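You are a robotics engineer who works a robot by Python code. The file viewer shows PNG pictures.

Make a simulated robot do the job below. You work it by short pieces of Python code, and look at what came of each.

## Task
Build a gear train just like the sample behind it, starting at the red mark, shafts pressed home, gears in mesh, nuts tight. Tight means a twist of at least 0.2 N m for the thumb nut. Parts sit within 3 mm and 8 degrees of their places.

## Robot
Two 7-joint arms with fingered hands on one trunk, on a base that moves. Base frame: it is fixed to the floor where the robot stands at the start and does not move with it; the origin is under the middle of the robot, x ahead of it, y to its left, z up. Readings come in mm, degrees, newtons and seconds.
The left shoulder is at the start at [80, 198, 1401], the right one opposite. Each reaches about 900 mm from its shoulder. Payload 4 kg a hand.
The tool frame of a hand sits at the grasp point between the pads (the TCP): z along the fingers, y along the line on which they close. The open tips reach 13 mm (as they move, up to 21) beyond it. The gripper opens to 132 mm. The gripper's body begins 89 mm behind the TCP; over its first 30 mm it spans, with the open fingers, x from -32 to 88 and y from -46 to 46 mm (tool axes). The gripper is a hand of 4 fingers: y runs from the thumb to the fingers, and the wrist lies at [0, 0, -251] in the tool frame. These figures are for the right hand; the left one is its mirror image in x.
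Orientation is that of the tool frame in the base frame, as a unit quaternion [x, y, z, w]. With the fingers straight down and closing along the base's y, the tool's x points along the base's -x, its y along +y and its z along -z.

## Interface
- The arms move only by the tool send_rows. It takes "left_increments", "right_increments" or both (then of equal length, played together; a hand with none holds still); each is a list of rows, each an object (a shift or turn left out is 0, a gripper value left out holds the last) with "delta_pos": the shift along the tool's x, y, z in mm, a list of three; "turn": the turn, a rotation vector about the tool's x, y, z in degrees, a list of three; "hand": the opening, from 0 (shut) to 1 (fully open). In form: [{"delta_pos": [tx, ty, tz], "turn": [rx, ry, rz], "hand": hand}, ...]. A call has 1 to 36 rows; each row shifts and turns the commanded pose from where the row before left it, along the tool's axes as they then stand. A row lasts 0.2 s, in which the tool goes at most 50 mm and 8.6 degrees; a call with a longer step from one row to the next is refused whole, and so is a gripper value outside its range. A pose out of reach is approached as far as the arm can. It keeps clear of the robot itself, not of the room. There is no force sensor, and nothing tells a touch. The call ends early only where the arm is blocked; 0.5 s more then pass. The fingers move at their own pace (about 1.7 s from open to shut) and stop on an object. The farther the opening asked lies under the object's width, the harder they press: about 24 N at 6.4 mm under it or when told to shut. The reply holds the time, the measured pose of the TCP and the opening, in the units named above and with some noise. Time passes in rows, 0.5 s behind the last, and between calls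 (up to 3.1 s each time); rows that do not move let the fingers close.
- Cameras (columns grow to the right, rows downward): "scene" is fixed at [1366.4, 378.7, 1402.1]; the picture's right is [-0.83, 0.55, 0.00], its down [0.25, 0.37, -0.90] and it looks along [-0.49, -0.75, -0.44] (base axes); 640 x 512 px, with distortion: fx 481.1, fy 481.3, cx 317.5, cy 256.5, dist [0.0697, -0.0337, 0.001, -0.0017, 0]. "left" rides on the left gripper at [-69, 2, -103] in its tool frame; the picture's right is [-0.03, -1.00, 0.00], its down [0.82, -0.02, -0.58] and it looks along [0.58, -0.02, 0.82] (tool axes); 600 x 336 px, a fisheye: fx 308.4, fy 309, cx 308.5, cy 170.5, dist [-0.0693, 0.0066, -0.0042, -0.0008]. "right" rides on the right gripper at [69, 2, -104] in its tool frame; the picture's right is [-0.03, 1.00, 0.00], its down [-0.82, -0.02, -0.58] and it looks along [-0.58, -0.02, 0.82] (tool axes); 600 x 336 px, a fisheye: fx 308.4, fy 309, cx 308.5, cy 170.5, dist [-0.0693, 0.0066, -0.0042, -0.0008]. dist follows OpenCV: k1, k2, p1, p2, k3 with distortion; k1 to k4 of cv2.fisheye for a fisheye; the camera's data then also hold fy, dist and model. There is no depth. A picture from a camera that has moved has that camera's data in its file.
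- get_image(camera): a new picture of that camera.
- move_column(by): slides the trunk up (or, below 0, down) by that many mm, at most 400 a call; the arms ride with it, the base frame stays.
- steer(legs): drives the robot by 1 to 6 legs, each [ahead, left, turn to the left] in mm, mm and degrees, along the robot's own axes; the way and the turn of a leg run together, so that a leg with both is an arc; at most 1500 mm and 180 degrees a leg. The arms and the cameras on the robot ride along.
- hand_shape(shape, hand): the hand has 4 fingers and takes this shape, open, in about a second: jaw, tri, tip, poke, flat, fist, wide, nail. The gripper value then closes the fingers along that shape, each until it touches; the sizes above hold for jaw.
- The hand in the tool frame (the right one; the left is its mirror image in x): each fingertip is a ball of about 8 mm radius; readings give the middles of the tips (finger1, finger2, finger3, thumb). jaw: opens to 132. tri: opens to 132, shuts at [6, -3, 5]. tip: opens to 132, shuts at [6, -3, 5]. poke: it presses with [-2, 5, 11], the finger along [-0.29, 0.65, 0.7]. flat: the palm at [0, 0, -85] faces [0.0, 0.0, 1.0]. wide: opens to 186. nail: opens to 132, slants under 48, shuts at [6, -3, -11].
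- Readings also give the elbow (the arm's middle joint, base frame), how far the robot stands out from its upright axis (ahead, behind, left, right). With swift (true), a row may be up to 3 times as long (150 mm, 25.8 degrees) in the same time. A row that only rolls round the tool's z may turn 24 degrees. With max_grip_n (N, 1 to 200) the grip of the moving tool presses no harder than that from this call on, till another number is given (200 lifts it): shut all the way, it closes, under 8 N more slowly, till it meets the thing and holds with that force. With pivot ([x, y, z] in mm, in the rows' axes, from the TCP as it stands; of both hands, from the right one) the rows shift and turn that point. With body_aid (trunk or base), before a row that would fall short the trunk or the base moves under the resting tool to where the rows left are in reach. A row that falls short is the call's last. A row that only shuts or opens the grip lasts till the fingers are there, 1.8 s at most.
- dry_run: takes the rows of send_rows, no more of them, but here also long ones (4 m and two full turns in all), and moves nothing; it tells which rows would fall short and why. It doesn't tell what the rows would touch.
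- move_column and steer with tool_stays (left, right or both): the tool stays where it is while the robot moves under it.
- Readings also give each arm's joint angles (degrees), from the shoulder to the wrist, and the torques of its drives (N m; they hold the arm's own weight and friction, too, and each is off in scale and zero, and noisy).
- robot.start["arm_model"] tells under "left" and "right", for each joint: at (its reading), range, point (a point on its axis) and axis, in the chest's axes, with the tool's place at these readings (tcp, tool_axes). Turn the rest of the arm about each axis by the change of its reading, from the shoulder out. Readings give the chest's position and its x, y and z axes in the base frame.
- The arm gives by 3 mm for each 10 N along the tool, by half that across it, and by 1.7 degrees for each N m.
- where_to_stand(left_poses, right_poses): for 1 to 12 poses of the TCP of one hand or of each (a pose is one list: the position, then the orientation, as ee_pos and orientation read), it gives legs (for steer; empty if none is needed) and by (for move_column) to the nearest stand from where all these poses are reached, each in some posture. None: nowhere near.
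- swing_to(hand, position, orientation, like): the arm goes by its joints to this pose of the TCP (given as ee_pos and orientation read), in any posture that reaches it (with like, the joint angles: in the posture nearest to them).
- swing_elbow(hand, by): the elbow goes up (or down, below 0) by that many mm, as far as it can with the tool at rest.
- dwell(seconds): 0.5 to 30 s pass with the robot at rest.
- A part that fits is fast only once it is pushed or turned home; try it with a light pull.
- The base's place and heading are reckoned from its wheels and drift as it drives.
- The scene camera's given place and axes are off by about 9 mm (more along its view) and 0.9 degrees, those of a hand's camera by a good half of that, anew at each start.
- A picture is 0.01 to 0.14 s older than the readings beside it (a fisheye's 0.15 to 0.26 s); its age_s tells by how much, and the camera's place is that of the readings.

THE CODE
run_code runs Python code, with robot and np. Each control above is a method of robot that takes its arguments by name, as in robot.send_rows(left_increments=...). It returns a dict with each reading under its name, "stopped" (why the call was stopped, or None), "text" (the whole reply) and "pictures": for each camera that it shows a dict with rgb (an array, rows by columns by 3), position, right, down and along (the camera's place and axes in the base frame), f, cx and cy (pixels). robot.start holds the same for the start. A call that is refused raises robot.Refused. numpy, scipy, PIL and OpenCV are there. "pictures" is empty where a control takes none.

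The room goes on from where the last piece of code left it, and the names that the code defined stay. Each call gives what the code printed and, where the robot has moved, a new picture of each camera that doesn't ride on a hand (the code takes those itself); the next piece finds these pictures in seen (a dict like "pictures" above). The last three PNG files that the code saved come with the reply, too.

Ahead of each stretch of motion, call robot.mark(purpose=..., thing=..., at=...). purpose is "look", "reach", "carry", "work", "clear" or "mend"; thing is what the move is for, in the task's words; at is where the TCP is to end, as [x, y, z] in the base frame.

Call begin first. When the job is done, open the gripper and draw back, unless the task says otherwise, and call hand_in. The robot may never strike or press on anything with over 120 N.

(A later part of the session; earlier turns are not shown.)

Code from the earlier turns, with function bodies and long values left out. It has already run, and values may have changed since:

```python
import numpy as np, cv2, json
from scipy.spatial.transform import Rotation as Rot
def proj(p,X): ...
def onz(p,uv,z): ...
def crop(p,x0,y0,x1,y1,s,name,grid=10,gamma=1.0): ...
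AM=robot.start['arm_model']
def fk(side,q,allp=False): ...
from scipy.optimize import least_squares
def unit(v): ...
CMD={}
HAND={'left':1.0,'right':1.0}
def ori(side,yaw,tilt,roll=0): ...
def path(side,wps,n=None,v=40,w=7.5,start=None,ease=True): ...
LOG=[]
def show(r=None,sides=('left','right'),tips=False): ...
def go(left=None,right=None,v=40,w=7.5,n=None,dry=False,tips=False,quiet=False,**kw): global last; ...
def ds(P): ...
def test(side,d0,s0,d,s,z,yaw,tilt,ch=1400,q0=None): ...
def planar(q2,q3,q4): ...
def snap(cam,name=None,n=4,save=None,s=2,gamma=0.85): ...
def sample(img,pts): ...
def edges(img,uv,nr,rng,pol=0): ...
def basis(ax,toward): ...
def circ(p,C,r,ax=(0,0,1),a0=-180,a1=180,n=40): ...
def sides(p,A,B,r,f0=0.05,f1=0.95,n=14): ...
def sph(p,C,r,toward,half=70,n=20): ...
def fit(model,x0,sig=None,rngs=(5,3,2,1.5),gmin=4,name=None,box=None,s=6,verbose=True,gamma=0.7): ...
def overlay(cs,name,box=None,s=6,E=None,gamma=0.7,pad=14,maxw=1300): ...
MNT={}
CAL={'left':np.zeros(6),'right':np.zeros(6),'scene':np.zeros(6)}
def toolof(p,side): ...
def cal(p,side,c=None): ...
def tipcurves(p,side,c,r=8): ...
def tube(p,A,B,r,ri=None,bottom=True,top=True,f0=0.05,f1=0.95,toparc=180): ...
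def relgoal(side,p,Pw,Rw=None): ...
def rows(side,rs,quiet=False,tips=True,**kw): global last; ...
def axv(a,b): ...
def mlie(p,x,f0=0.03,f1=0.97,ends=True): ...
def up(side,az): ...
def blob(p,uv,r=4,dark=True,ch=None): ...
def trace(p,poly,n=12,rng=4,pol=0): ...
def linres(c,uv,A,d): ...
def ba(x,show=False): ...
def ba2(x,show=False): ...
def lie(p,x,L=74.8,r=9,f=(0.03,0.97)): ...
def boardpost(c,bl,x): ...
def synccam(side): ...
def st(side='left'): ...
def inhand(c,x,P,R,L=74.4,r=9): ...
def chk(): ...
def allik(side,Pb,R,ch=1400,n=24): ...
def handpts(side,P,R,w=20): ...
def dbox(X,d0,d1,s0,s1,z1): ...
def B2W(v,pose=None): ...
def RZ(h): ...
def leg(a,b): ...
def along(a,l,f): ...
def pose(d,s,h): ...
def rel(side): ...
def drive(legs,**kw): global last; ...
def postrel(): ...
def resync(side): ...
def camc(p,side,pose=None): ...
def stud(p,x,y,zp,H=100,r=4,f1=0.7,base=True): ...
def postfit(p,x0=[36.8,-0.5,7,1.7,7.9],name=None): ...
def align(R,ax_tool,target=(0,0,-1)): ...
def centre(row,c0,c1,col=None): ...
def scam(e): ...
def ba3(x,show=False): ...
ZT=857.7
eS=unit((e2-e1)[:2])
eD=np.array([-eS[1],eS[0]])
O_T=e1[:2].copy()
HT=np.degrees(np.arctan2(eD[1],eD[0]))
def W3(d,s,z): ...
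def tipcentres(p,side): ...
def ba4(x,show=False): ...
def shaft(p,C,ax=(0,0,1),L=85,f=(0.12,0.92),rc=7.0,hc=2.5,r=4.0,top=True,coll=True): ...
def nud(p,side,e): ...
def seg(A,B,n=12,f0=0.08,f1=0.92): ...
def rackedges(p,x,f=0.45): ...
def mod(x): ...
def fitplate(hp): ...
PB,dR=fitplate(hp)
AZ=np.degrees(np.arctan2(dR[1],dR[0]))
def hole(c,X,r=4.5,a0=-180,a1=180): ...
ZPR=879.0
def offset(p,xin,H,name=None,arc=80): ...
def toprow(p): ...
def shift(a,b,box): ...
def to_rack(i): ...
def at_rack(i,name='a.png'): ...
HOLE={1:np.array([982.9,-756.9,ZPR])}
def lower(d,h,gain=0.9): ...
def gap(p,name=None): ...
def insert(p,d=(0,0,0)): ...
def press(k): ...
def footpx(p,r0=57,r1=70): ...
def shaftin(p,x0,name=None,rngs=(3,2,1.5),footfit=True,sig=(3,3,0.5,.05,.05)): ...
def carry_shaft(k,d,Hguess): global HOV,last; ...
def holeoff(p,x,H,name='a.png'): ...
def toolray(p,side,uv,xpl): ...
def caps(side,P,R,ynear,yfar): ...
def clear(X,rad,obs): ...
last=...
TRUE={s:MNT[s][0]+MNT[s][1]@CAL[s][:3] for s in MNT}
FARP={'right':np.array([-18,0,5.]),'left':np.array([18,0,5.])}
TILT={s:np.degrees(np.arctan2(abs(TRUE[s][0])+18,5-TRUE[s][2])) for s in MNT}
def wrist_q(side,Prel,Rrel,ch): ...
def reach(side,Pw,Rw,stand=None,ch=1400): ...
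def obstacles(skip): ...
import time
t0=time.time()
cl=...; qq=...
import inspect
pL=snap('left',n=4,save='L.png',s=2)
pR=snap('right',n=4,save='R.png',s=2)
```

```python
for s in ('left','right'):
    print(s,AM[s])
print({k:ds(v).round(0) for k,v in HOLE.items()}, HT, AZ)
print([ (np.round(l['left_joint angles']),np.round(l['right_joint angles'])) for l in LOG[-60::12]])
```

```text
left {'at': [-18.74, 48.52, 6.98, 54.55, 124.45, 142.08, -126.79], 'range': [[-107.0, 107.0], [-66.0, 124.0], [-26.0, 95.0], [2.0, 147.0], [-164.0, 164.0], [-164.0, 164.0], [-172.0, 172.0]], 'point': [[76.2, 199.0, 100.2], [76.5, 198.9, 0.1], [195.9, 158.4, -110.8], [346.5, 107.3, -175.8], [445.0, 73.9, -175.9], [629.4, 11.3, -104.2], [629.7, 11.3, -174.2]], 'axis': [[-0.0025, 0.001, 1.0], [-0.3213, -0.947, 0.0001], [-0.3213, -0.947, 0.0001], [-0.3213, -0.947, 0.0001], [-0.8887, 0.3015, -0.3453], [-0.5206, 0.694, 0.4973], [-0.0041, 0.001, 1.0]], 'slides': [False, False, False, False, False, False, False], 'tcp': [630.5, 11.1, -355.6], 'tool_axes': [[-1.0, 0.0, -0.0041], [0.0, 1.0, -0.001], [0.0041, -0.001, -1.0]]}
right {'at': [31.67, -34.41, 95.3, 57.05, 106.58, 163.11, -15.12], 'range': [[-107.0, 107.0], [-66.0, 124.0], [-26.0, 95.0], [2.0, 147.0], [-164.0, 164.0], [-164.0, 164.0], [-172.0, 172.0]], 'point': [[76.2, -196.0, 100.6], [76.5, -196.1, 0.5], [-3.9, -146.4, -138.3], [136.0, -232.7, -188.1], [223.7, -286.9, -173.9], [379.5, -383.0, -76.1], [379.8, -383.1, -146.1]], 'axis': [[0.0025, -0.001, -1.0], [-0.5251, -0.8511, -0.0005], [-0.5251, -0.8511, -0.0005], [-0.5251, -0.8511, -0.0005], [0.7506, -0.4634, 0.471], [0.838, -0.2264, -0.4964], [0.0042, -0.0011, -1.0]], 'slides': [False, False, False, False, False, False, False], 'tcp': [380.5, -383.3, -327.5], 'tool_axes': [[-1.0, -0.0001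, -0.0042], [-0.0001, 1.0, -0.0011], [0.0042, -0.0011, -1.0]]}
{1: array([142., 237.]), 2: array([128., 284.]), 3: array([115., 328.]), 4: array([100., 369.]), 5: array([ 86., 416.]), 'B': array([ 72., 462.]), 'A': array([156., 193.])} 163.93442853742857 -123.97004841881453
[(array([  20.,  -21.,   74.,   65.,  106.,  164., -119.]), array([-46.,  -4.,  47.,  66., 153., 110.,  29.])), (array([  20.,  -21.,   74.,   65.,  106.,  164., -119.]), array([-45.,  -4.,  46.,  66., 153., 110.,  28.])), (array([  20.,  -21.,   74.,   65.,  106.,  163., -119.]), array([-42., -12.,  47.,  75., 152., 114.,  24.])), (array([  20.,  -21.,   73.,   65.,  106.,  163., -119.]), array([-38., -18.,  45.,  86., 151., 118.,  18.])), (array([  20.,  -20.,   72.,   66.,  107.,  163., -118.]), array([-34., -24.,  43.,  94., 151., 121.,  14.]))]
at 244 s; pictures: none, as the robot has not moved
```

```python
def fkb(side,Q):
    m=AM[side]; N=len(Q); R=np.tile(np.eye(3),(N,1,1)); t=np.zeros((N,3)); A=[];Pt=[]
    for i in range(7):
        a=unit(m['axis'][i]); p=np.array(m['point'][i]); A.append(R@a); Pt.append(R@p+t)
        K=np.array([[0,-a[2],a[1]],[a[2],0,-a[0]],[-a[1],a[0],0]]); th=np.radians(Q[:,i]-m['at'][i])[:,None,None]
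        Ri=np.eye(3)+np.sin(th)*K+(1-np.cos(th))*(K@K)
        t=t+np.einsum('nij,nj->ni',R,p-Ri@p); R=R@Ri
    return R@np.array(m['tcp'])+t,R@np.array(m['tool_axes']).T,np.stack(A,1),np.stack(Pt,1)
def ikb(side,P,R,q0=None,it=60,marg=(6,6,4,10,8,4,8)):
    lo,hi=np.array(AM[side]['range']).T; lo=lo+marg; hi=hi-np.array(marg); lo[5]=25
    N=len(P); best=None
    for s0 in ([q0] if q0 is not None else [[0,10,30,60,125,120,-110],[0,10,30,60,110,120,0],[0,10,30,60,110,120,110]]):
        Q=np.tile(np.array(s0,float),(N,1)) if np.ndim(s0)==1 else np.array(s0,float)
        for k in range(it):
            p,m,A,Pt=fkb(side,Q); e=np.c_[P-p,200*Rot.from_matrix(R@m.transpose(0,2,1)).as_rotvec()]
            J=np.concatenate([np.cross(A,p[:,None]-Pt),200*A],2).transpose(0,2,1)*np.pi/180
            lam=0.5 if k<it-20 else 0.1
            free=np.ones((N,7))
            for _ in range(2):
                Jf=J*free[:,None,:]; dq=np.einsum('nji,nj->ni',Jf,np.linalg.solve(Jf@Jf.transpose(0,2,1)+lam**2*np.eye(6),e[:,:,None])[:,:,0])
                free=free*~(((Q<=lo+1e-6)&(dq<0))|((Q>=hi-1e-6)&(dq>0)))
            dq*=np.minimum(1,15/np.abs(dq).max(1).clip(1e-9))[:,None]; Q=np.clip(Q+dq,lo,hi)
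        p,m,A,Pt=fkb(side,Q); err=np.linalg.norm(np.c_[P-p,200*Rot.from_matrix(R@m.transpose(0,2,1)).as_rotvec()],axis=1)
        if best is None: best=(Q,err)
        else:
            b=err<best[1]-0.2; best=(np.where(b[:,None],Q,best[0]),np.where(b,err,best[1]))
    return best
def reachb(side,Pw,Rw,stand,ch,**kw):
    x,y,h=stand; return ikb(side,(np.array(Pw)-[x,y,0])@RZ(-h).T-[4,0,ch],RZ(-h)@np.array(Rw),**kw)
def TB(side,X,yaw,tilt=None):
    R=ori(side,yaw,TILT[side] if tilt is None else tilt); return np.array(X,float)-R@FARP[side],R
PARTS={'s1':(262,116,8.5),'s2':(487,980,8.5),'mid':(657,408,16),'t2':(558,1008,26),'tall':(433,530,37),'grey':(645,298,18),'brown':(622,91,29),'black':(166,689,29),'white':(397,90,29),'blue':(437,273,18),'post1':(478,411,64),'nut1':(303,770,8.5),'nut2':(596,933,8.5)}
import time
yaws=np.arange(-140,141,10)
def rng_(ok):
    y=yaws[ok]
    if not len(y): return '-'
    segs=np.split(y,np.where(np.diff(y)>10)[0]+1); return ','.join('%d..%d'%(s[0],s[-1]) for s in segs)
def scan(d0,s0,ch,h=HT):
    stand=pose(d0,s0,h); print('== stand',d0,s0,ch,round(h-HT))
    for side,names,hs in (('left',['s1','mid','grey','brown','white','blue','post1'],[('A',960),(1,912),(2,922),(3,933),(4,944),(5,944)]),('right',['s2','t2','tall','black','nut1','nut2'],[(2,940),(3,933),(4,944),(5,944),('B',970)])):
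        T=[(n,W3(PARTS[n][0],PARTS[n][1],ZT+PARTS[n][2])) for n in names]+[(k,np.r_[HOLE[k][:2],z]) for k,z in hs]+[(str(k)+'up',np.r_[HOLE[k][:2],1010]) for k,z in hs]
        PR=[TB(side,X,HT+y) for n,X in T for y in yaws]; Q,e=reachb(side,[a for a,b in PR],[b for a,b in PR],stand,ch); ok=(e<1).reshape(len(T),-1)
        print(side,'; '.join('%s %s'%(T[i][0],rng_(ok[i])) for i in range(len(names))))
        print('   ','; '.join('%s %s'%(hs[i][0],rng_(ok[len(names)+i]&ok[len(names)+len(hs)+i])) for i in range(len(hs))))
t0=time.time()
for d0 in (-180,-130,-90):
    for ch in (1330,1400): scan(d0,451,ch)
print(time.time()-t0)
```

```text
== stand -180 451 1330 0
left s1 -120..-70,20..140; mid -; grey -; brown 30..30; white 20..130; blue 0..100; post1 -20..70
    A -50..-40,30..70; 1 30..60; 2 30..40; 3 20..30; 4 0..20; 5 -100..-100,-20..10
right s2 -80..-40; t2 -; tall -90..10; black -120..-10,60..100; nut1 -140..-20,80..140; nut2 -
    2 -40..70,130..140; 3 -30..70,130..140; 4 -20..60,110..130; 5 -20..50,110..120; B -10..30,100..100
== stand -180 451 1400 0
left s1 -140..-80,30..140; mid -; grey -; brown -; white 30..120; blue 10..90; post1 -10..60
    A -70..-60,20..100; 1 -80..-70,20..80; 2 -80..-80,20..60; 3 -90..-90,10..50; 4 -100..-100,0..40; 5 -120..-110,-30..40
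right s2 -60..-40; t2 -; tall -80..10; black -140..-20,80..140; nut1 -140..-20,90..140; nut2 -
    2 -60..60; 3 -60..50,140..140; 4 -40..50,130..140; 5 -40..50,130..140; B -40..40,110..130
== stand -130 451 1330 0
left s1 -110..-60,30..140; mid 0..10; grey 10..40; brown 20..60; white -130..-80,20..140; blue -130..-110,0..130; post1 -20..90
    A 60..60; 1 -; 2 -; 3 -; 4 -; 5 -10..-10
right s2 -100..-40; t2 -70..-40; tall -120..20,110..140; black -110..-30,50..90; nut1 -140..-20,70..120; nut2 -60..-40
    2 -20..80,130..140; 3 -10..70,130..140; 4 -10..70,120..130; 5 0..60,120..120; B 10..20
== stand -130 451 1400 0
left s1 -140..-70,30..140; mid -; grey 10..20; brown 30..40; white 30..140; blue 10..110; post1 -10..80
    A -50..-50,50..80; 1 40..60; 2 30..40; 3 20..30; 4 0..20; 5 -120..-120,-20..10
right s2 -80..-40; t2 -; tall -100..10; black -140..-20,70..140; nut1 -140..-30,80..140; nut2 -
    2 -50..60; 3 -40..60; 4 -30..60,140..140; 5 -30..50,130..140; B -10..30,120..130
== stand -90 451 1330 0
left s1 -110..-50,30..140; mid 0..30; grey 0..50; brown 20..70; white -120..-70,20..140; blue -140..-100,0..140; post1 -140..-120,-20..110
    A -; 1 -; 2 -; 3 -; 4 -; 5 -
right s2 -110..-40; t2 -80..-40; tall -140..20,110..140; black -90..-50,50..60; nut1 -140..-20,60..120; nut2 -70..-30
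    2 -10..80,140..140; 3 0..70,130..140; 4 0..70,130..140; 5 30..40,120..120; B -
== stand -90 451 1400 0
left s1 -140..-70,40..140; mid 0..10; grey 10..40; brown 30..60; white -130..-90,30..140; blue -140..-120,0..130; post1 -10..90
    A 60..70; 1 -; 2 -; 3 -; 4 -; 5 -120..-120
right s2 -100..-40; t2 -70..-50; tall -130..10,130..140; black -140..-20,60..140; nut1 -140..-30,80..140; nut2 -60..-40
    2 -40..70; 3 -30..70; 4 -20..60,140..140; 5 -20..0,30..60,140..140; B 130..130
16.88015866279602
at 244 s; pictures: none, as the robot has not moved
```

```python
for side in ('left','right'):
  for k,z in ((1,912),(2,922),(3,933),(4,944),(5,944)):
    o=[]
    for y in yaws:
        P,R=TB(side,np.r_[HOLE[k][:2],z],HT+y); X,rad=caps(side,P,R,6,16); c=min(clear(X,rad,obstacles(k)).values()); X,rad=caps(side,P,R,19,19); c2=min(clear(X,rad,obstacles(k)).values())
        o.append(min(c,c2))
    if side=='left': print(k,' '.join('%d:%.0f'%(y,c) for y,c in zip(yaws,o)))
for st_ in ((-275,451,1405),(-275,451,1340),(-240,451,1380),(-240,520,1380),(-220,560,1400),(-110,451,1340)): scan(*st_)
```

```text
1 -140:-2 -130:4 -120:7 -110:6 -100:7 -90:6 -80:1 -70:-4 -60:-8 -50:-10 -40:-9 -30:-9 -20:-10 -10:-9 0:-6 10:-10 20:-11 30:-9 40:-4 50:2 60:6 70:7 80:6 90:5 100:-1 110:-6 120:-10 130:-10 140:-10
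2 -140:-2 -130:0 -120:4 -110:4 -100:4 -90:3 -80:-1 -70:-5 -60:-10 -50:-10 -40:-10 -30:-9 -20:-7 -10:-6 0:-8 10:-10 20:-10 30:-6 40:-1 50:4 60:7 70:8 80:8 90:6 100:3 110:-2 120:-7 130:-10 140:-10
3 -140:-3 -130:0 -120:2 -110:4 -100:2 -90:1 -80:-3 -70:-4 -60:-6 -50:-10 -40:-10 -30:-6 -20:-1 -10:-5 0:-10 10:-10 20:-8 30:-3 40:-2 50:0 60:4 70:4 80:4 90:3 100:-1 110:-2 120:-7 130:-10 140:-10
4 -140:2 -130:4 -120:7 -110:8 -100:8 -90:7 -80:3 -70:2 -60:-6 -50:-10 -40:-10 -30:-6 -20:-1 -10:1 0:-5 10:-8 20:-6 30:-4 40:-3 50:0 60:2 70:4 80:2 90:1 100:-3 110:-4 120:-4 130:-8 140:-8
5 -140:2 -130:4 -120:7 -110:8 -100:7 -90:6 -80:2 -70:1 -60:-2 -50:-8 -40:-8 -30:-4 -20:1 -10:-2 0:-6 10:-10 20:-10 30:-2 40:2 50:4 60:7 70:8 80:8 90:7 100:3 110:0 120:-6 130:-10 140:-9
== stand -275 451 1405 0
left s1 30..130; mid -; grey -; brown -; white 30..80; blue 10..50; post1 0..20
    A -100..-70,10..120; 1 -100..-90,10..100; 2 -100..-90,0..90; 3 -110..-100,-10..80; 4 -120..-100,-20..70; 5 -130..-110,-30..60
right s2 -; t2 -; tall -40..0; black -140..-10,90..140; nut1 -110..-20; nut2 -
    2 -90..50; 3 -70..40,140..140; 4 -70..40,130..140; 5 -70..40,120..140; B -60..30,110..130
== stand -275 451 1340 0
left s1 -120..-90,20..140; mid -; grey -; brown -; white 20..90; blue 10..60; post1 -10..30
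    A -70..-50,0..90; 1 -70..-70,0..80; 2 -80..-70,-10..70; 3 -90..-80,-10..60; 4 -90..-80,-20..50; 5 -100..-90,-30..40
right s2 -; t2 -; tall -50..0; black -140..-10,70..130; nut1 -130..-20; nut2 -
    2 -60..60,140..140; 3 -60..50,130..140; 4 -50..50,120..140; 5 -40..50,110..120; B -40..40,90..110
== stand -240 451 1380 0
left s1 -130..-90,20..140; mid -; grey -; brown -; white 20..100; blue 10..70; post1 -10..40
    A -70..-60,10..100; 1 -80..-80,10..90; 2 -90..-80,0..70; 3 -100..-90,-10..60; 4 -100..-90,-20..60; 5 -120..-100,-30..50
right s2 -; t2 -; tall -60..0; black -140..-10,80..140; nut1 -140..-20; nut2 -
    2 -60..50; 3 -60..50,140..140; 4 -60..50,130..140; 5 -50..40,120..130; B -40..40,100..120
== stand -240 520 1380 0
left s1 -100..-100,30..140; mid -; grey -; brown -; white 30..90; blue 10..70; post1 0..50
    A -70..-50,20..110; 1 -70..-60,20..100; 2 -70..-70,10..90; 3 -80..-70,0..80; 4 -90..-80,-10..70; 5 -100..-90,-20..60
right s2 -40..-40; t2 -; tall -50..10; black -140..0,90..140; nut1 -140..-10,110..120; nut2 -
    2 -60..60; 3 -60..60; 4 -60..60,140..140; 5 -60..50,130..140; B -40..50,120..140
== stand -220 560 1400 0
left s1 40..140; mid -; grey -; brown -; white 40..90; blue 20..80; post1 0..60
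    A -70..-50,30..130; 1 -70..-60,30..110; 2 -70..-60,20..100; 3 -80..-70,10..90; 4 -80..-70,20..80; 5 -90..-80,10..60
right s2 -50..-30; t2 -; tall -40..10; black -140..0,100..140; nut1 -140..-10,120..140; nut2 -
    2 -40..60; 3 -60..60; 4 -60..60; 5 -60..60,140..140; B -50..60,130..140
== stand -110 451 1340 0
left s1 -110..-60,30..140; mid 0..20; grey 10..40; brown 20..60; white -140..-80,20..140; blue -140..-110,0..140; post1 -20..100
    A 60..60; 1 -; 2 -; 3 -; 4 -; 5 -10..-10
right s2 -100..-40; t2 -70..-40; tall -130..20,110..140; black -110..-30,50..90; nut1 -140..-20,70..120; nut2 -60..-40
    2 -20..80,140..140; 3 -10..70,130..140; 4 -10..70,130..140; 5 0..50,120..130; B 110..110
at 244 s; pictures: none, as the robot has not moved
```

```python
cL=camc(pL,'left'); cR=camc(pR,'right')
X=onz(cL,(400.5,28),ZT+10); print('s1',X,ds(X))
x=fit(lambda x:tube(cL,[x[0],x[1],ZT],[x[0],x[1],ZT+10],x[2],ri=x[3],bottom=True),[X[0],X[1],9,5.3],[5,5,1,1],name='a.png')
S1=np.array([x[0],x[1],ZT])
crop(pR,280,200,440,300,7,'b.png',gamma=0.8)
X=onz(cR,(345.5,246),ZT); print('tall',X,ds(X))
x=fit(lambda x:tube(cR,[x[0],x[1],ZT],[x[0],x[1],ZT+x[2]],9,bottom=True),[X[0],X[1],43],[15,15,3],name='c.png'); TALL=np.array([x[0],x[1],ZT]); print(ds(TALL))
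```

```text
s1 [ 843.28 -833.04  867.7 ] [255.02 125.56]
fit [ 842.21 -831.59    8.54    7.78] sd [0.14 0.17 0.11 0.28] rms 0.30
tall [ 785.46 -384.52  857.7 ] [434.7  540.57]
fit [ 787.72 -387.33   42.1 ] sd [0.81 0.65 0.47] rms 0.21
[431.75 538.5 ]
at 244 s; pictures: a.png, b.png, c.png
```

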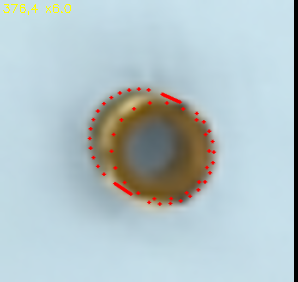

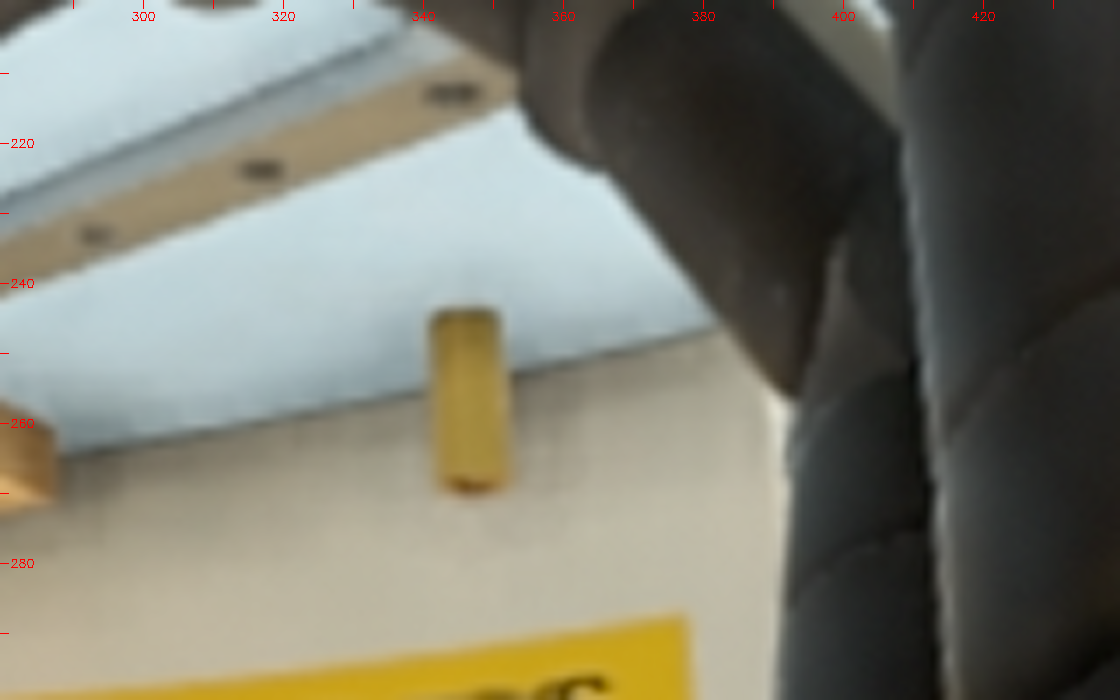

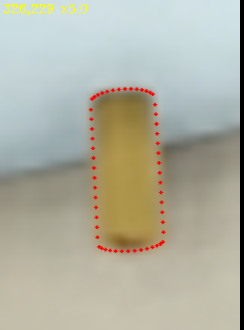

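```python
print('box edge',ds(onz(cR,(300,262),ZT)),ds(onz(cR,(370,248.5),ZT)))
def body(side,P,R,yn,yf):
    X,rad=caps(side,P,R,yn,yf); sx=1 if side=='right' else -1; pts=[];rr=[]
    for z in (-105,-125,-140):
        for x in (-22,0,22):
            for y in (-33,0,33): pts.append([x,y,z]); rr.append(14)
    for z in np.arange(-150,-261,-20): pts.append([0,0,z]); rr.append(42)
    return np.r_[X,P+np.array(pts)@R.T],np.r_[rad,rr]
BOXES={'box':(477,580,472,844,986),'sample':(488,570,480,836,1105),'board':(572,584,472,844,1148),'rack':(398,453,660,891,ZT+21),'table':(0,700,0,1300,ZT)}
EXTRA={'post1':(W3(478,418,0),10,ZT+72)}
def clr(side,P,R,h,skip=(),yn=None,yf=None):
    y=8+66*h; X,rad=body(side,P,R,yn or y,yf or y); o=obstacles(None); o.update(EXTRA); out=clear(X,rad,{k:v for k,v in o.items() if k not in skip})
    D=np.c_[(X[:,:2]-O_T)@eD,(X[:,:2]-O_T)@eS,X[:,2]]
    for n,(d0,d1,s0,s1,z1) in BOXES.items():
        if n in skip: continue
        e=np.c_[np.maximum(0,np.maximum(d0-D[:,0],D[:,0]-d1)),np.maximum(0,np.maximum(s0-D[:,1],D[:,1]-s1)),np.maximum(0,D[:,2]-z1)]
        out[n]=round(float((np.linalg.norm(e,axis=1)-rad).min()),1)
    return out
def check(side,wps,skip=(),n=40,lim=25,**kw):
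    pa=path(side,wps); t=np.linspace(0,pa['T'][-1],n); P=pa['fp'](t); R=pa['fr'](t).as_matrix(); H=np.interp(t,pa['T'],pa['H']); m={}
    for i in range(n):
        for k,v in clr(side,P[i],R[i],H[i],skip,**kw).items():
            if k not in m or v<m[k][0]: m[k]=(v,i)
    print(side,'clear',{k:v for k,v in m.items() if v[0]<lim})
def pinch(side,pose=None):
    P,R=pose or CMD[side]; return P+R@FARP[side]
def WP(side,X,yaw,h=None,tilt=None): return (*TB(side,X,HT+yaw,tilt),h)
print(pinch('right'),pinch('left'))
P0,R0=CMD['right']
wR=[(P0+[0,0,2],R0,0.15),(P0+[0,0,50],R0,0.15),WP('right',[950,-500,1020],0,0.22),WP('right',TALL+[0,0,43+45],-4,0.24)]
wL=[WP('left',[880,-850,1000],74,0.26,tilt=20),WP('left',S1+[0,0,55],80,0.24)]
check('right',wR,skip=(5,)); check('left',wL)
check('left',wL+[WP('left',S1+[0,0,8],80,0.24)]); check('right',wR+[WP('right',TALL+[0,0,36],-4,0.24)],skip=(5,))
go(left=wL+[WP('left',S1+[0,0,8],80,0.24)],right=wR+[WP('right',TALL+[0,0,36],-4,0.24)],dry=True);
```

```text
box edge [470.73 651.02] [472.48 509.4 ]
[1086.82 -600.1   962.28] [ 939.18 -850.71 1029.8 ]
right clear {4: (7.3, 1), 'B': (7.4, 1), 'pB': (16.6, 1), 'box': (7.0, 39), 'sample': (18.0, 39)}
left clear {}
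left clear {'table': (-0.0, 39)}
right clear {4: (7.1, 1), 'B': (7.1, 1), 'pB': (16.4, 1), 'box': (7.0, 38), 'sample': (18.0, 38)}
rows 34 right hand would fall short: row 16, 17, 18, 19, 20, 21, 22, 23, 24, 25, 26, 27, 28, 29, 30, 31, 32, 33, 34 (row 16: joint 7 at its end (1 is at the shoulder); short by 4.0 mm and 3.0 degrees; another posture of the arm reaches the last pose; with body_aid the robot looks for a place from which the rows are in reach)
left fingertips at the last pose, as now bent (base frame): [[856.0, -868.0, 887.0], [868.0, -843.0, 864.0], [818.0, -818.0, 864.0], [805.0, -844.0, 886.0]]
right fingertips at the last pose, as now bent (base frame): [[764.0, -373.0, 917.0], [791.0, -377.0, 893.0], [784.0, -398.0, 894.0], [759.0, -384.0, 916.0]]
at 244 s; pictures: scene
```

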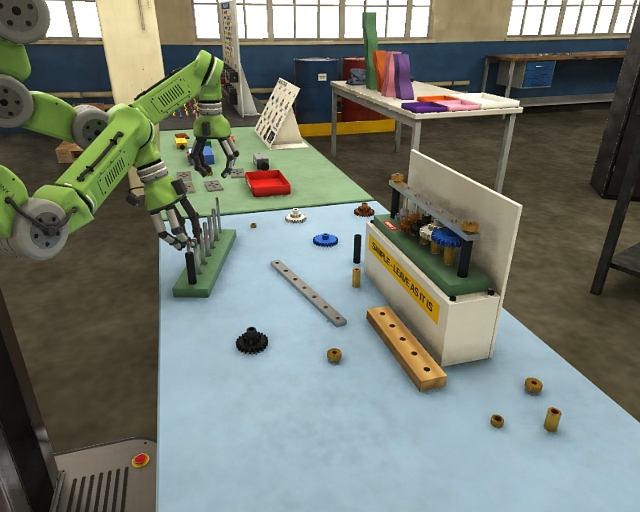

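```python
wR=[(P0+[0,0,2],R0,0.15),(P0+[0,0,48],R0,0.15),([1070,-570,1040],up('right',20),0.18),([980,-490,1040],up('right',95),0.2),WP('right',TALL+[0,0,43+45],-4,0.24)]
check('right',wR,skip=(5,))
go(left=wL,right=wR,dry=True,w=8.3);
```

```text
right clear {4: (6.9, 1), 'B': (6.9, 1), 'pB': (16.3, 1), 'box': (7.0, 39), 'sample': (18.0, 39)}
rows 30 every row is in reach
left fingertips at the last pose, as now bent (base frame): [[855.0, -868.0, 934.0], [868.0, -843.0, 912.0], [818.0, -818.0, 911.0], [805.0, -844.0, 933.0]]
right fingertips at the last pose, as now bent (base frame): [[763.0, -373.0, 969.0], [791.0, -378.0, 946.0], [784.0, -399.0, 947.0], [759.0, -384.0, 968.0]]
at 244 s; pictures: scene
```

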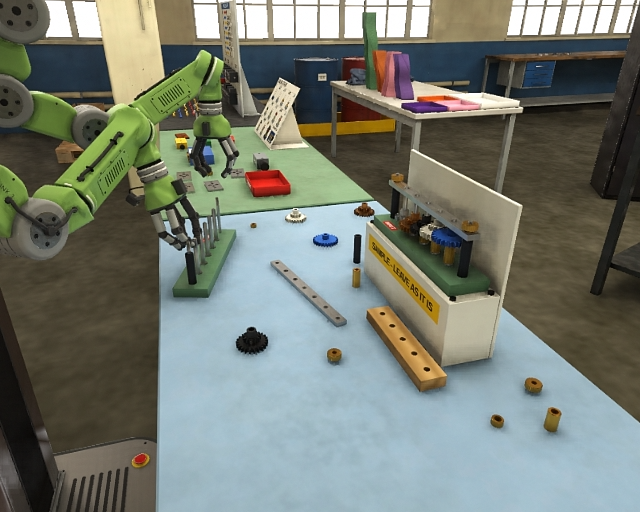

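```python
robot.mark(purpose='clear',thing='shaft',at=(P0+[0,0,48]).tolist())
rows('right',[(None,0.15),([0,0,12],None),([0,0,20],None),([0,0,16],None)],quiet=True)
wR=[([1070,-570,1040],up('right',20),0.18),([980,-490,1040],up('right',95),0.2),WP('right',TALL+[0,0,43+35]-10*np.r_[eD,0],-2,0.22)]
wL=[WP('left',[880,-850,1000],74,0.26,tilt=20),WP('left',S1+[0,0,45],80,0.22)]
robot.mark(purpose='reach',thing='spacers',at=wL[-1][0].tolist())
go(left=wL,right=wR,w=8.3,tips=True)
robot.dwell(seconds=0.5)
pL=snap('left',n=5,save='L.png'); pR=snap('right',n=5,save='R.png')
```

```text
t 251.8 stopped None
left [ 837.5 -840.1  916.3] err [ 0.14  1.4  -1.47] [ 0.01 -0.19 -0.16] w 28.4 q [-2.6, 0.1, 30.8, 65.7, 106.3, 110.4, -45.7] tq [0.25, 10.42, 12.49, 6.41, -0.73, -0.55, -0.08]
  tips tri [[-17.9, 23.2, 5.1], [18.5, 22.2, 5.6], [18.5, -22.5, 4.6], [-18.1, -23.0, 5.9]]
right [ 787.1 -387.6  950.7] err [ 0.49 -1.01  0.11] [ 0.2   0.11 -0.1 ] w 28.1 q [-13.5, 7.3, 49.8, 34.0, 150.8, 64.8, -88.7] tq [-0.91, 20.18, 18.49, 8.29, -0.2, -1.03, 0.28]
  tips tip [[18.0, 22.4, 4.8], [-17.6, 22.0, 5.7], [-18.4, -22.6, 5.0], [17.8, -22.7, 4.7]]
at 252 s; pictures: scene, L.png, R.png
```

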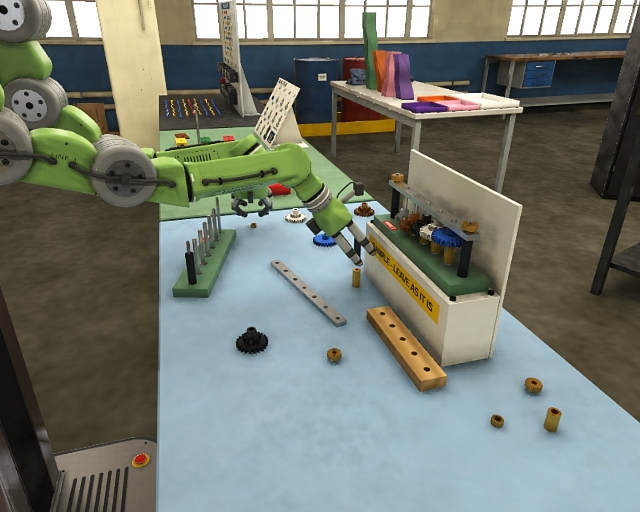

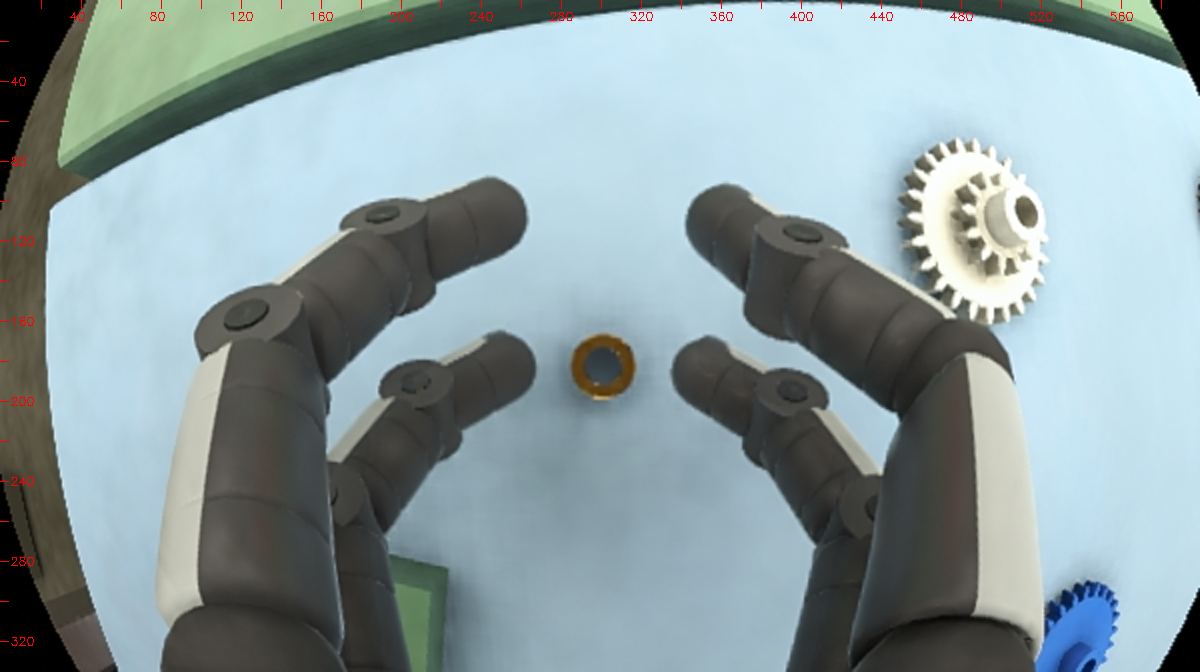

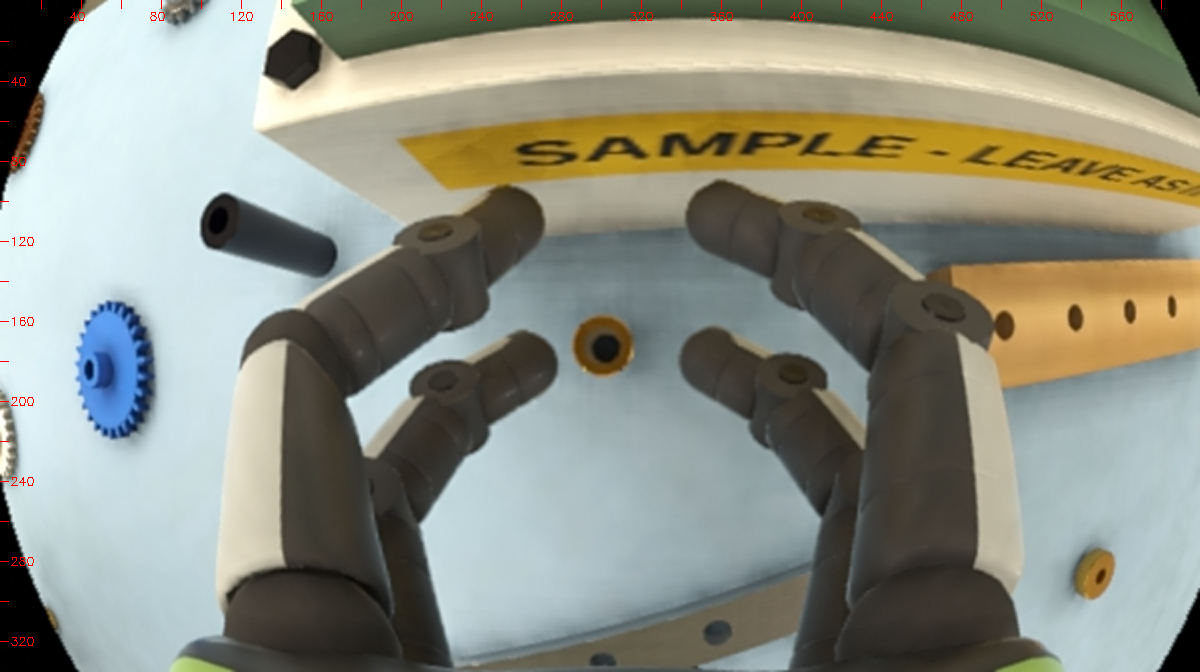

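```python
def farmid(p,side):
    T=tipcentres(p,side); return T[[1,2]].mean(0),T
def ring(c,X,r=9,ri=None,name=None,sig=4,rngs=(4,3,2,1.5),sr=1,**kw):
    z=X[2]
    def m(x):
        o=[(c,circ(c,np.array([x[0],x[1],z]),x[2],n=40))]
        if ri: o.append((c,circ(c,np.array([x[0],x[1],z]),x[3],n=30)))
        return o
    return fit(m,[X[0],X[1],r]+([ri] if ri else []),[sig,sig,sr]+([sr] if ri else []),name=name,rngs=rngs,**kw)
for side,p,uv,z,nm in (('left',pL,(301.5,183),ZT+10,'a.png'),('right',pR,(301.5,172.5),ZT+43,'b.png')):
    c=camc(p,side); m,T=farmid(p,side); print(side,'tips',T.tolist(),'mid',m,'model',proj(c,pinch(side)),'nadir',proj(c,c['position']-[0,0,100]),'cam',c['position'])
    x=ring(c,onz(c,uv,z),9,5.4,nm,s=10); print('off from pinch',x[:2]-pinch(side)[:2],ds(x))
    if side=='left': S1=np.r_[x[:2],ZT]
    else: TALL=np.r_[x[:2],ZT]
c=camc(pR,'right'); print('box foot',ds(onz(c,(300,116),ZT)),ds(onz(c,(330,114),ZT)),'top edge',ds(onz(c,(320,36),985)),'post1',ds(onz(c,(158,127),ZT)),ds(onz(c,(109,110),ZT+72)),'blue',ds(onz(c,(44,185),ZT+22)))
```

```text
Traceback (most recent call last):
  File "code122", line 3, in farmid
    T=tipcentres(p,side); return T[[1,2]].mean(0),T
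  File "code71", line 5, in tipcentres
    xx=fit(lambda x:[tipcurves(dict(p,tips=p['tips']+np.r_[x[0]*0.82,x[1],(1 if side=='right' else -1)*x[0]*0.58]),side,CAL[side],8.15)[j]],[0,0],[3,3],rngs=(4,3,2,1.5),verbose=False)
  File "code13", line 29, in fit
    cs=model(x); E=[]
  File "code71", line 5, in <lambda>
    xx=fit(lambda x:[tipcurves(dict(p,tips=p['tips']+np.r_[x[0]*0.82,x[1],(1 if side=='right' else -1)*x[0]*0.58]),side,CAL[side],8.15)[j]],[0,0],[3,3],rngs=(4,3,2,1.5),verbose=False)
                                           ~^^^^^^^^
KeyError: 'tips'
at 252 s; pictures: none, as the robot has not moved
```

```python
def look(side,save=None,n=5,dw=0.4,name=None):
    global last
    if dw: last=robot.dwell(seconds=max(0.5,dw)); LOG.append(last)
    p=snap(side,name,n=n,save=save); p['tips']=np.array(last[side+'_fingertips'],float); return p
pL['tips']=np.array(last['left_fingertips'],float); pR['tips']=np.array(last['right_fingertips'],float)
for side,p,uv,z,nm in (('left',pL,(301.5,183),ZT+10,'a.png'),('right',pR,(301.5,172.5),ZT+43,'b.png')):
    c=camc(p,side); m,T=farmid(p,side); print(side,'tips',T.round(1).tolist(),'mid',m,'model',proj(c,pinch(side)),'nadir',proj(c,c['position']-[0,0,100]),'cam',c['position'])
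    x=ring(c,onz(c,uv,z),9,5.4,nm,s=10); print('off from pinch',x[:2]-pinch(side)[:2],ds(x))
    if side=='left': S1=np.r_[x[:2],ZT]
    else: TALL=np.r_[x[:2],ZT]
c=camc(pR,'right'); print('box foot',ds(onz(c,(300,116),ZT)),ds(onz(c,(330,114),ZT)),'top edge',ds(onz(c,(320,36),985)),'post1',ds(onz(c,(158,127),ZT)),ds(onz(c,(109,110),ZT+72)),'blue',ds(onz(c,(44,185),ZT+22)))
```

```text
left tips [[242.0, 108.8], [249.3, 183.8], [353.7, 186.5], [363.5, 112.3]] mid [301.51 185.11] model [302.1  186.19] nadir [303.47 186.21] cam [ 841.67 -831.32 1037.67]
fit [ 842.06 -833.66    8.79    5.21] sd [0.09 0.08 0.08 0.09] rms 0.28
off from pinch [-0.15 -2.07] [256.02 124.63]
right tips [[362.4, 108.8], [356.5, 180.3], [261.2, 182.5], [252.0, 111.7]] mid [308.87 181.37] model [309.44 181.64] nadir [312.78 181.57] cam [ 797.82 -388.61 1079.68]
fit [ 790.61 -393.33    8.51    4.31] sd [0.11 0.1  0.08 0.19] rms 0.42
off from pinch [-6.73 -3.24] [427.32 533.52]
box foot [470.09 533.36] [470.4  555.48] top edge [470.42 545.31] post1 [472.05 416.45] [471.19 417.32] blue [429.09 276.51]
at 252 s; pictures: a.png, b.png
```

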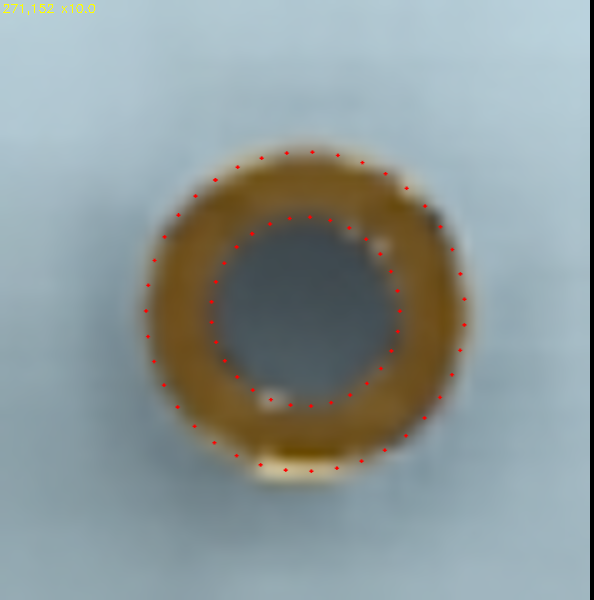

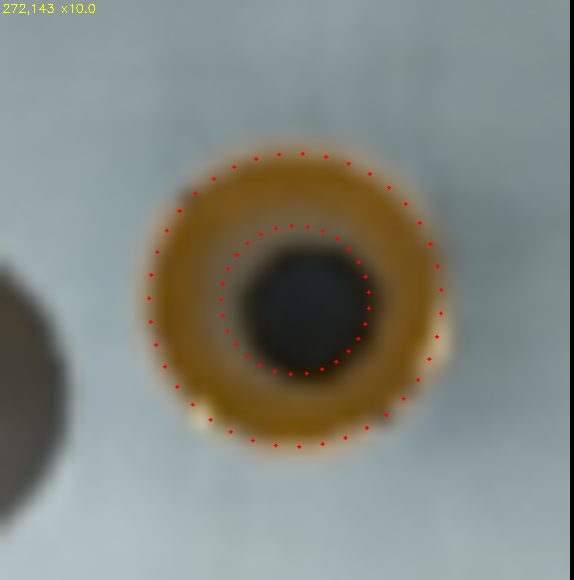

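```python
def tipoff(p,side):
    c=camc(p,side); m,_=farmid(p,side); X=pinch(side,p['cmd']); return p['cmd'][1].T@(onz(c,m,X[2])-X)
POFF={'left':tipoff(pL,'left'),'right':tipoff(pR,'right')}; print(POFF)
FARP0={k:v.copy() for k,v in FARP.items()}
for s in FARP: FARP[s]=FARP0[s]+POFF[s]
wL=[WP('left',S1+[0,0,22],80),WP('left',S1+[0,0,11],80)]
wR=[WP('right',TALL+[0,0,54],-2),WP('right',TALL+[0,0,36],-2)]
robot.mark(purpose='reach',thing='spacers',at=wL[-1][0].tolist())
go(left=wL,right=wR,v=15)
pL=look('left'); pR=look('right',dw=0)
for side,p,X,nm in (('left',pL,S1+[0,0,10],'a.png'),('right',pR,TALL+[0,0,43],'b.png')):
    c=camc(p,side); x=ring(c,X,9,None,nm,s=8,box=(250,150,360,220)); print(side,'off',x[:2]-pinch(side)[:2],'tipoff',tipoff(p,side)); st(side)
```

```text
{'left': array([-0.36,  0.27,  0.29]), 'right': array([ 0.1 , -0.26,  0.08])}
t 253.8 stopped None
left [ 837.3 -841.9  885.9] err [0.13 1.14 2.13] [-0.1  -0.09 -0.21] w 28.9 q [-2.3, 2.4, 26.3, 62.8, 109.1, 104.4, -39.9] tq [-0.51, 8.04, 9.0, 3.42, 0.93, 0.35, -0.01]
right [ 780.5 -389.9  909.9] err [ 0.41 -0.27  1.31] [ 0.26 -0.01 -0.25] w 28.1 q [-13.9, 12.9, 41.1, 30.4, 151.8, 57.0, -83.9] tq [-0.65, 21.68, 17.82, 7.46, -0.13, -1.01, 0.24]
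fit [ 842.91 -833.12    8.44] sd [0.09 0.12 0.08] rms 0.36
left off [0.85 0.53] tipoff [ 0.07  0.48 -0.06]
t 254.3 cam-tool [ 837.6  -842.49  885.62] rd-cmd [0.03 1.14 2.13] tq [-0.39, 8.11, 8.96, 3.46] w 28.9 tipz [5.1, 5.6, 4.9, 5.9] ch 1408.5
fit [ 790.51 -393.25    8.5 ] sd [0.1  0.09 0.07] rms 0.32
right off [-0.1   0.08] tipoff [0.01 0.01 0.01]
t 254.3 cam-tool [ 779.39 -391.09  910.27] rd-cmd [ 0.41 -0.07  1.31] tq [-0.76, 20.88, 18.06, 7.73] w 28.1 tipz [4.8, 5.7, 5.0, 4.7] ch 1408.5
at 254 s; pictures: scene, a.png, b.png
```

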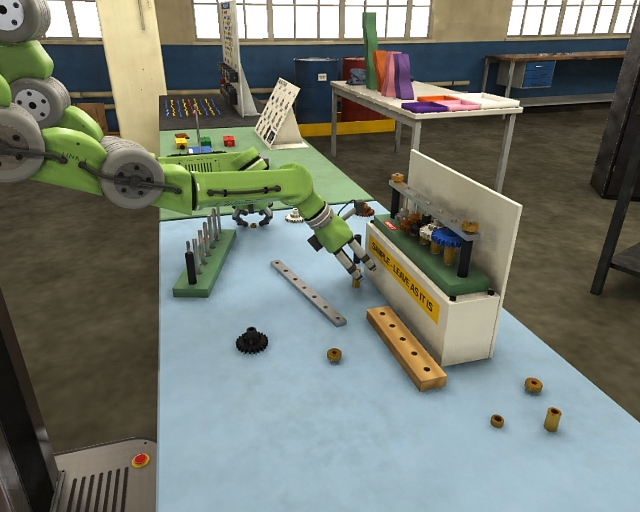

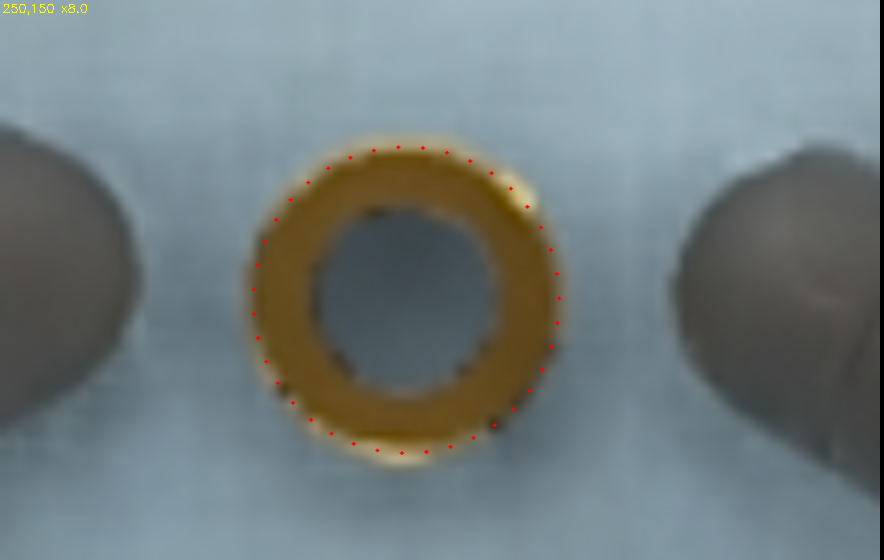

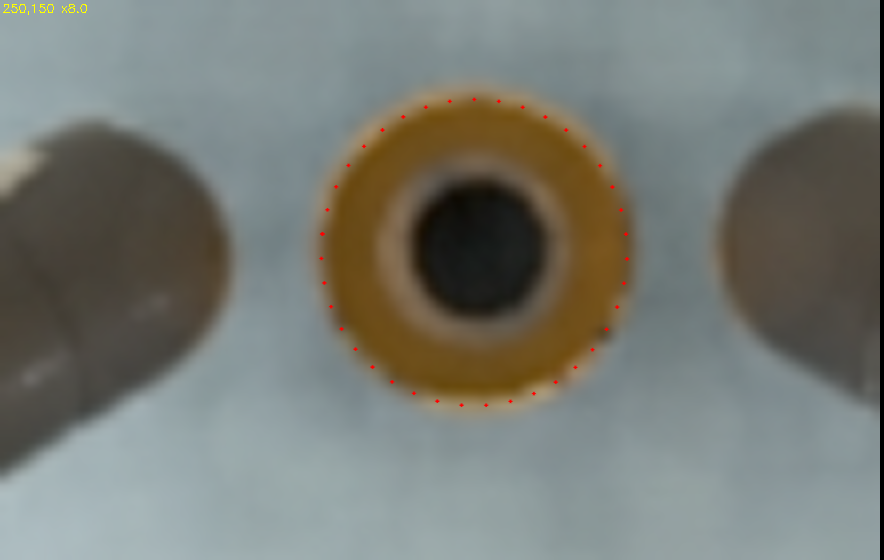

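```python
def rows2(L=None,R=None,**kw):
    """raw rows for both hands: lists of (base delta or None, hand or None)"""
    global last
    out={}
    for side,rs in (('left',L),('right',R)):
        if not rs: continue
        P,Rm=CMD[side]; o=[]
        for d,h in rs:
            row={}
            if d is not None: row['delta_pos']=[round(float(a),4) for a in Rm.T@np.array(d,float)]; P=P+np.array(d,float)
            if h is not None: row['hand']=float(h); HAND[side]=float(h)
            o.append(row or {'delta_pos':[0,0,0]})
        CMD[side]=(P,Rm); out[side+'_increments']=o
    last=robot.send_rows(**out,**kw); LOG.append(last); show(last,[k.split('_')[0] for k in out],True)
    if last['stopped']: print(last['text'])
robot.mark(purpose='reach',thing='spacers',at=CMD['left'][0].tolist())
rows2([([0,0,1.5],None),(None,0.0),(None,None),(None,None)],[(None,None),(None,0.0),(None,None),(None,None)],max_grip_n=5)
pL=look('left',dw=0); pR=look('right',dw=0)
crop(pL,240,140,370,230,7,'a.png',gamma=0.7); crop(pR,240,140,370,230,7,'b.png',gamma=0.7)
```

```text
t 256.8 stopped None
left [ 836.8 -841.9  885.5] err [-0.37  1.14  0.23] [ 0.07 -0.16 -0.28] w 0.0 q [-2.3, 2.2, 26.5, 63.0, 109.2, 104.7, -40.1] tq [0.18, 9.04, 9.77, 4.83, -0.06, -0.08, -0.03]
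  tips tri [[-18.2, 7.5, 5.1], [17.7, 15.8, 5.1], [18.3, -12.6, 4.9], [-18.5, -4.3, 5.5]]
right [ 779.1 -390.6  908.9] err [-0.99 -0.97  0.31] [ 0.26 -0.01 -0.25] w 5.3 q [-14.0, 12.8, 41.1, 30.5, 151.7, 57.0, -83.8] tq [-1.14, 21.94, 18.61, 8.08, -0.21, -0.94, 0.29]
  tips tip [[18.0, 5.5, 3.8], [-17.7, 14.6, 4.1], [-17.6, -14.9, 5.5], [17.7, -7.1, 4.1]]
at 257 s; pictures: scene, a.png, b.png
```

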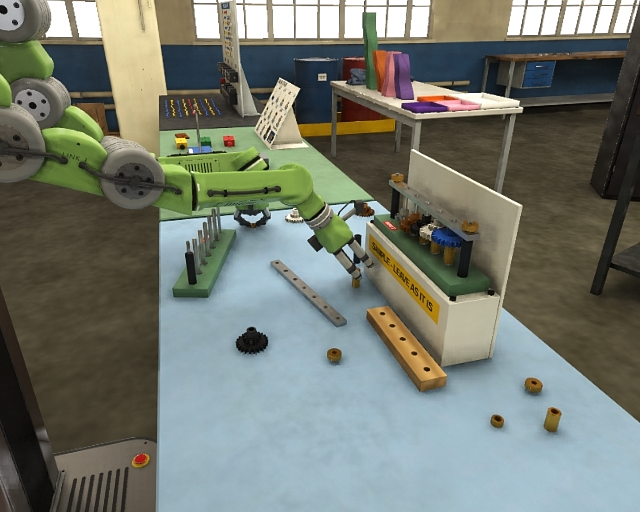

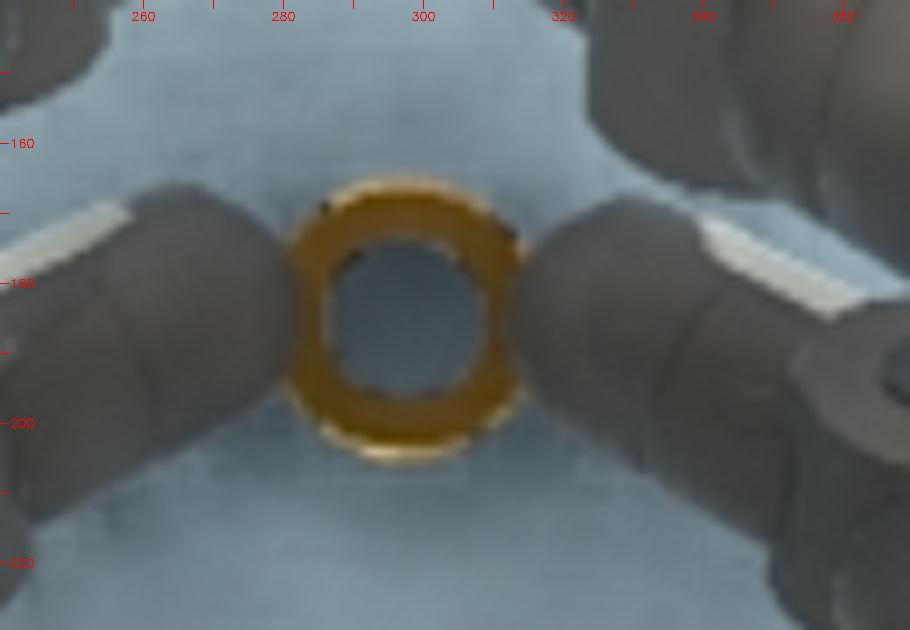

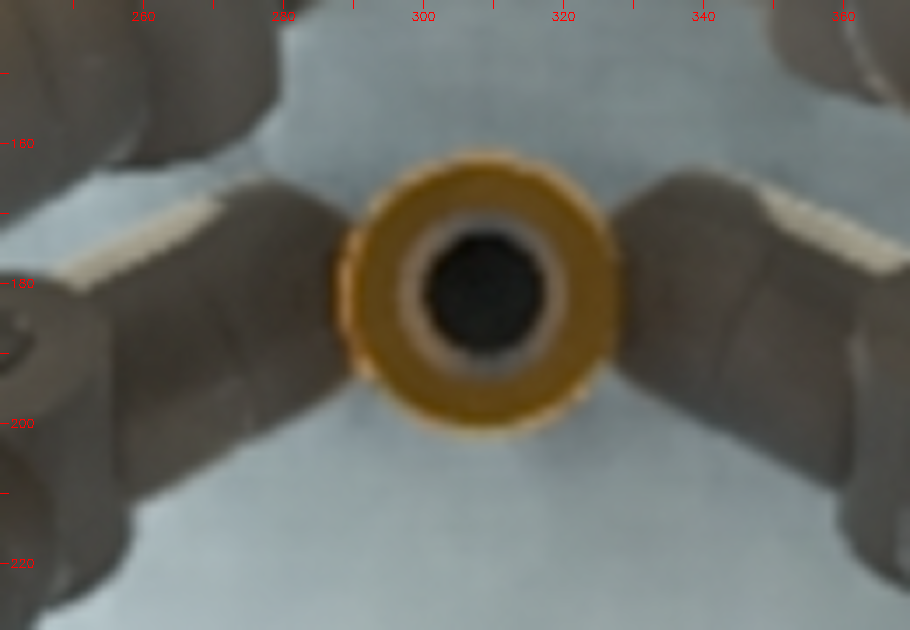

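```python
robot.mark(purpose='carry',thing='spacers',at=(CMD['left'][0]+[0,0,30]).tolist())
rows2([([0,0,z],None) for z in (3,6,8,8,5)],[([0,0,z],None) for z in (3,6,8,8,5)])
pL=look('left'); pR=look('right',dw=0)
crop(pL,240,140,370,230,7,'a.png',gamma=0.7); crop(pR,240,140,370,230,7,'b.png',gamma=0.7)
```

```text
t 258.7 stopped None
left [ 838.  -843.9  913.5] err [ 0.83 -0.86 -1.77] [ 0.06 -0.29 -0.14] w 0.0 q [-2.3, -0.1, 30.6, 65.8, 106.7, 109.9, -45.5] tq [-0.37, 10.27, 12.65, 6.64, -0.91, -0.42, -0.08]
  tips tri [[-18.2, 7.5, 5.1], [17.7, 15.8, 5.1], [18.2, -12.3, 6.0], [-18.5, -4.3, 5.5]]
right [ 780.  -390.9  938. ] err [-0.09 -1.27 -0.59] [ 0.35  0.08 -0.03] w 5.3 q [-14.1, 10.1, 46.3, 32.7, 150.8, 62.4, -86.6] tq [-0.72, 21.39, 18.67, 8.14, -0.18, -1.09, 0.25]
  tips tip [[18.0, 5.5, 3.8], [-17.7, 14.6, 4.1], [-17.6, -14.9, 5.5], [17.7, -7.1, 4.1]]
at 259 s; pictures: scene, a.png, b.png
```

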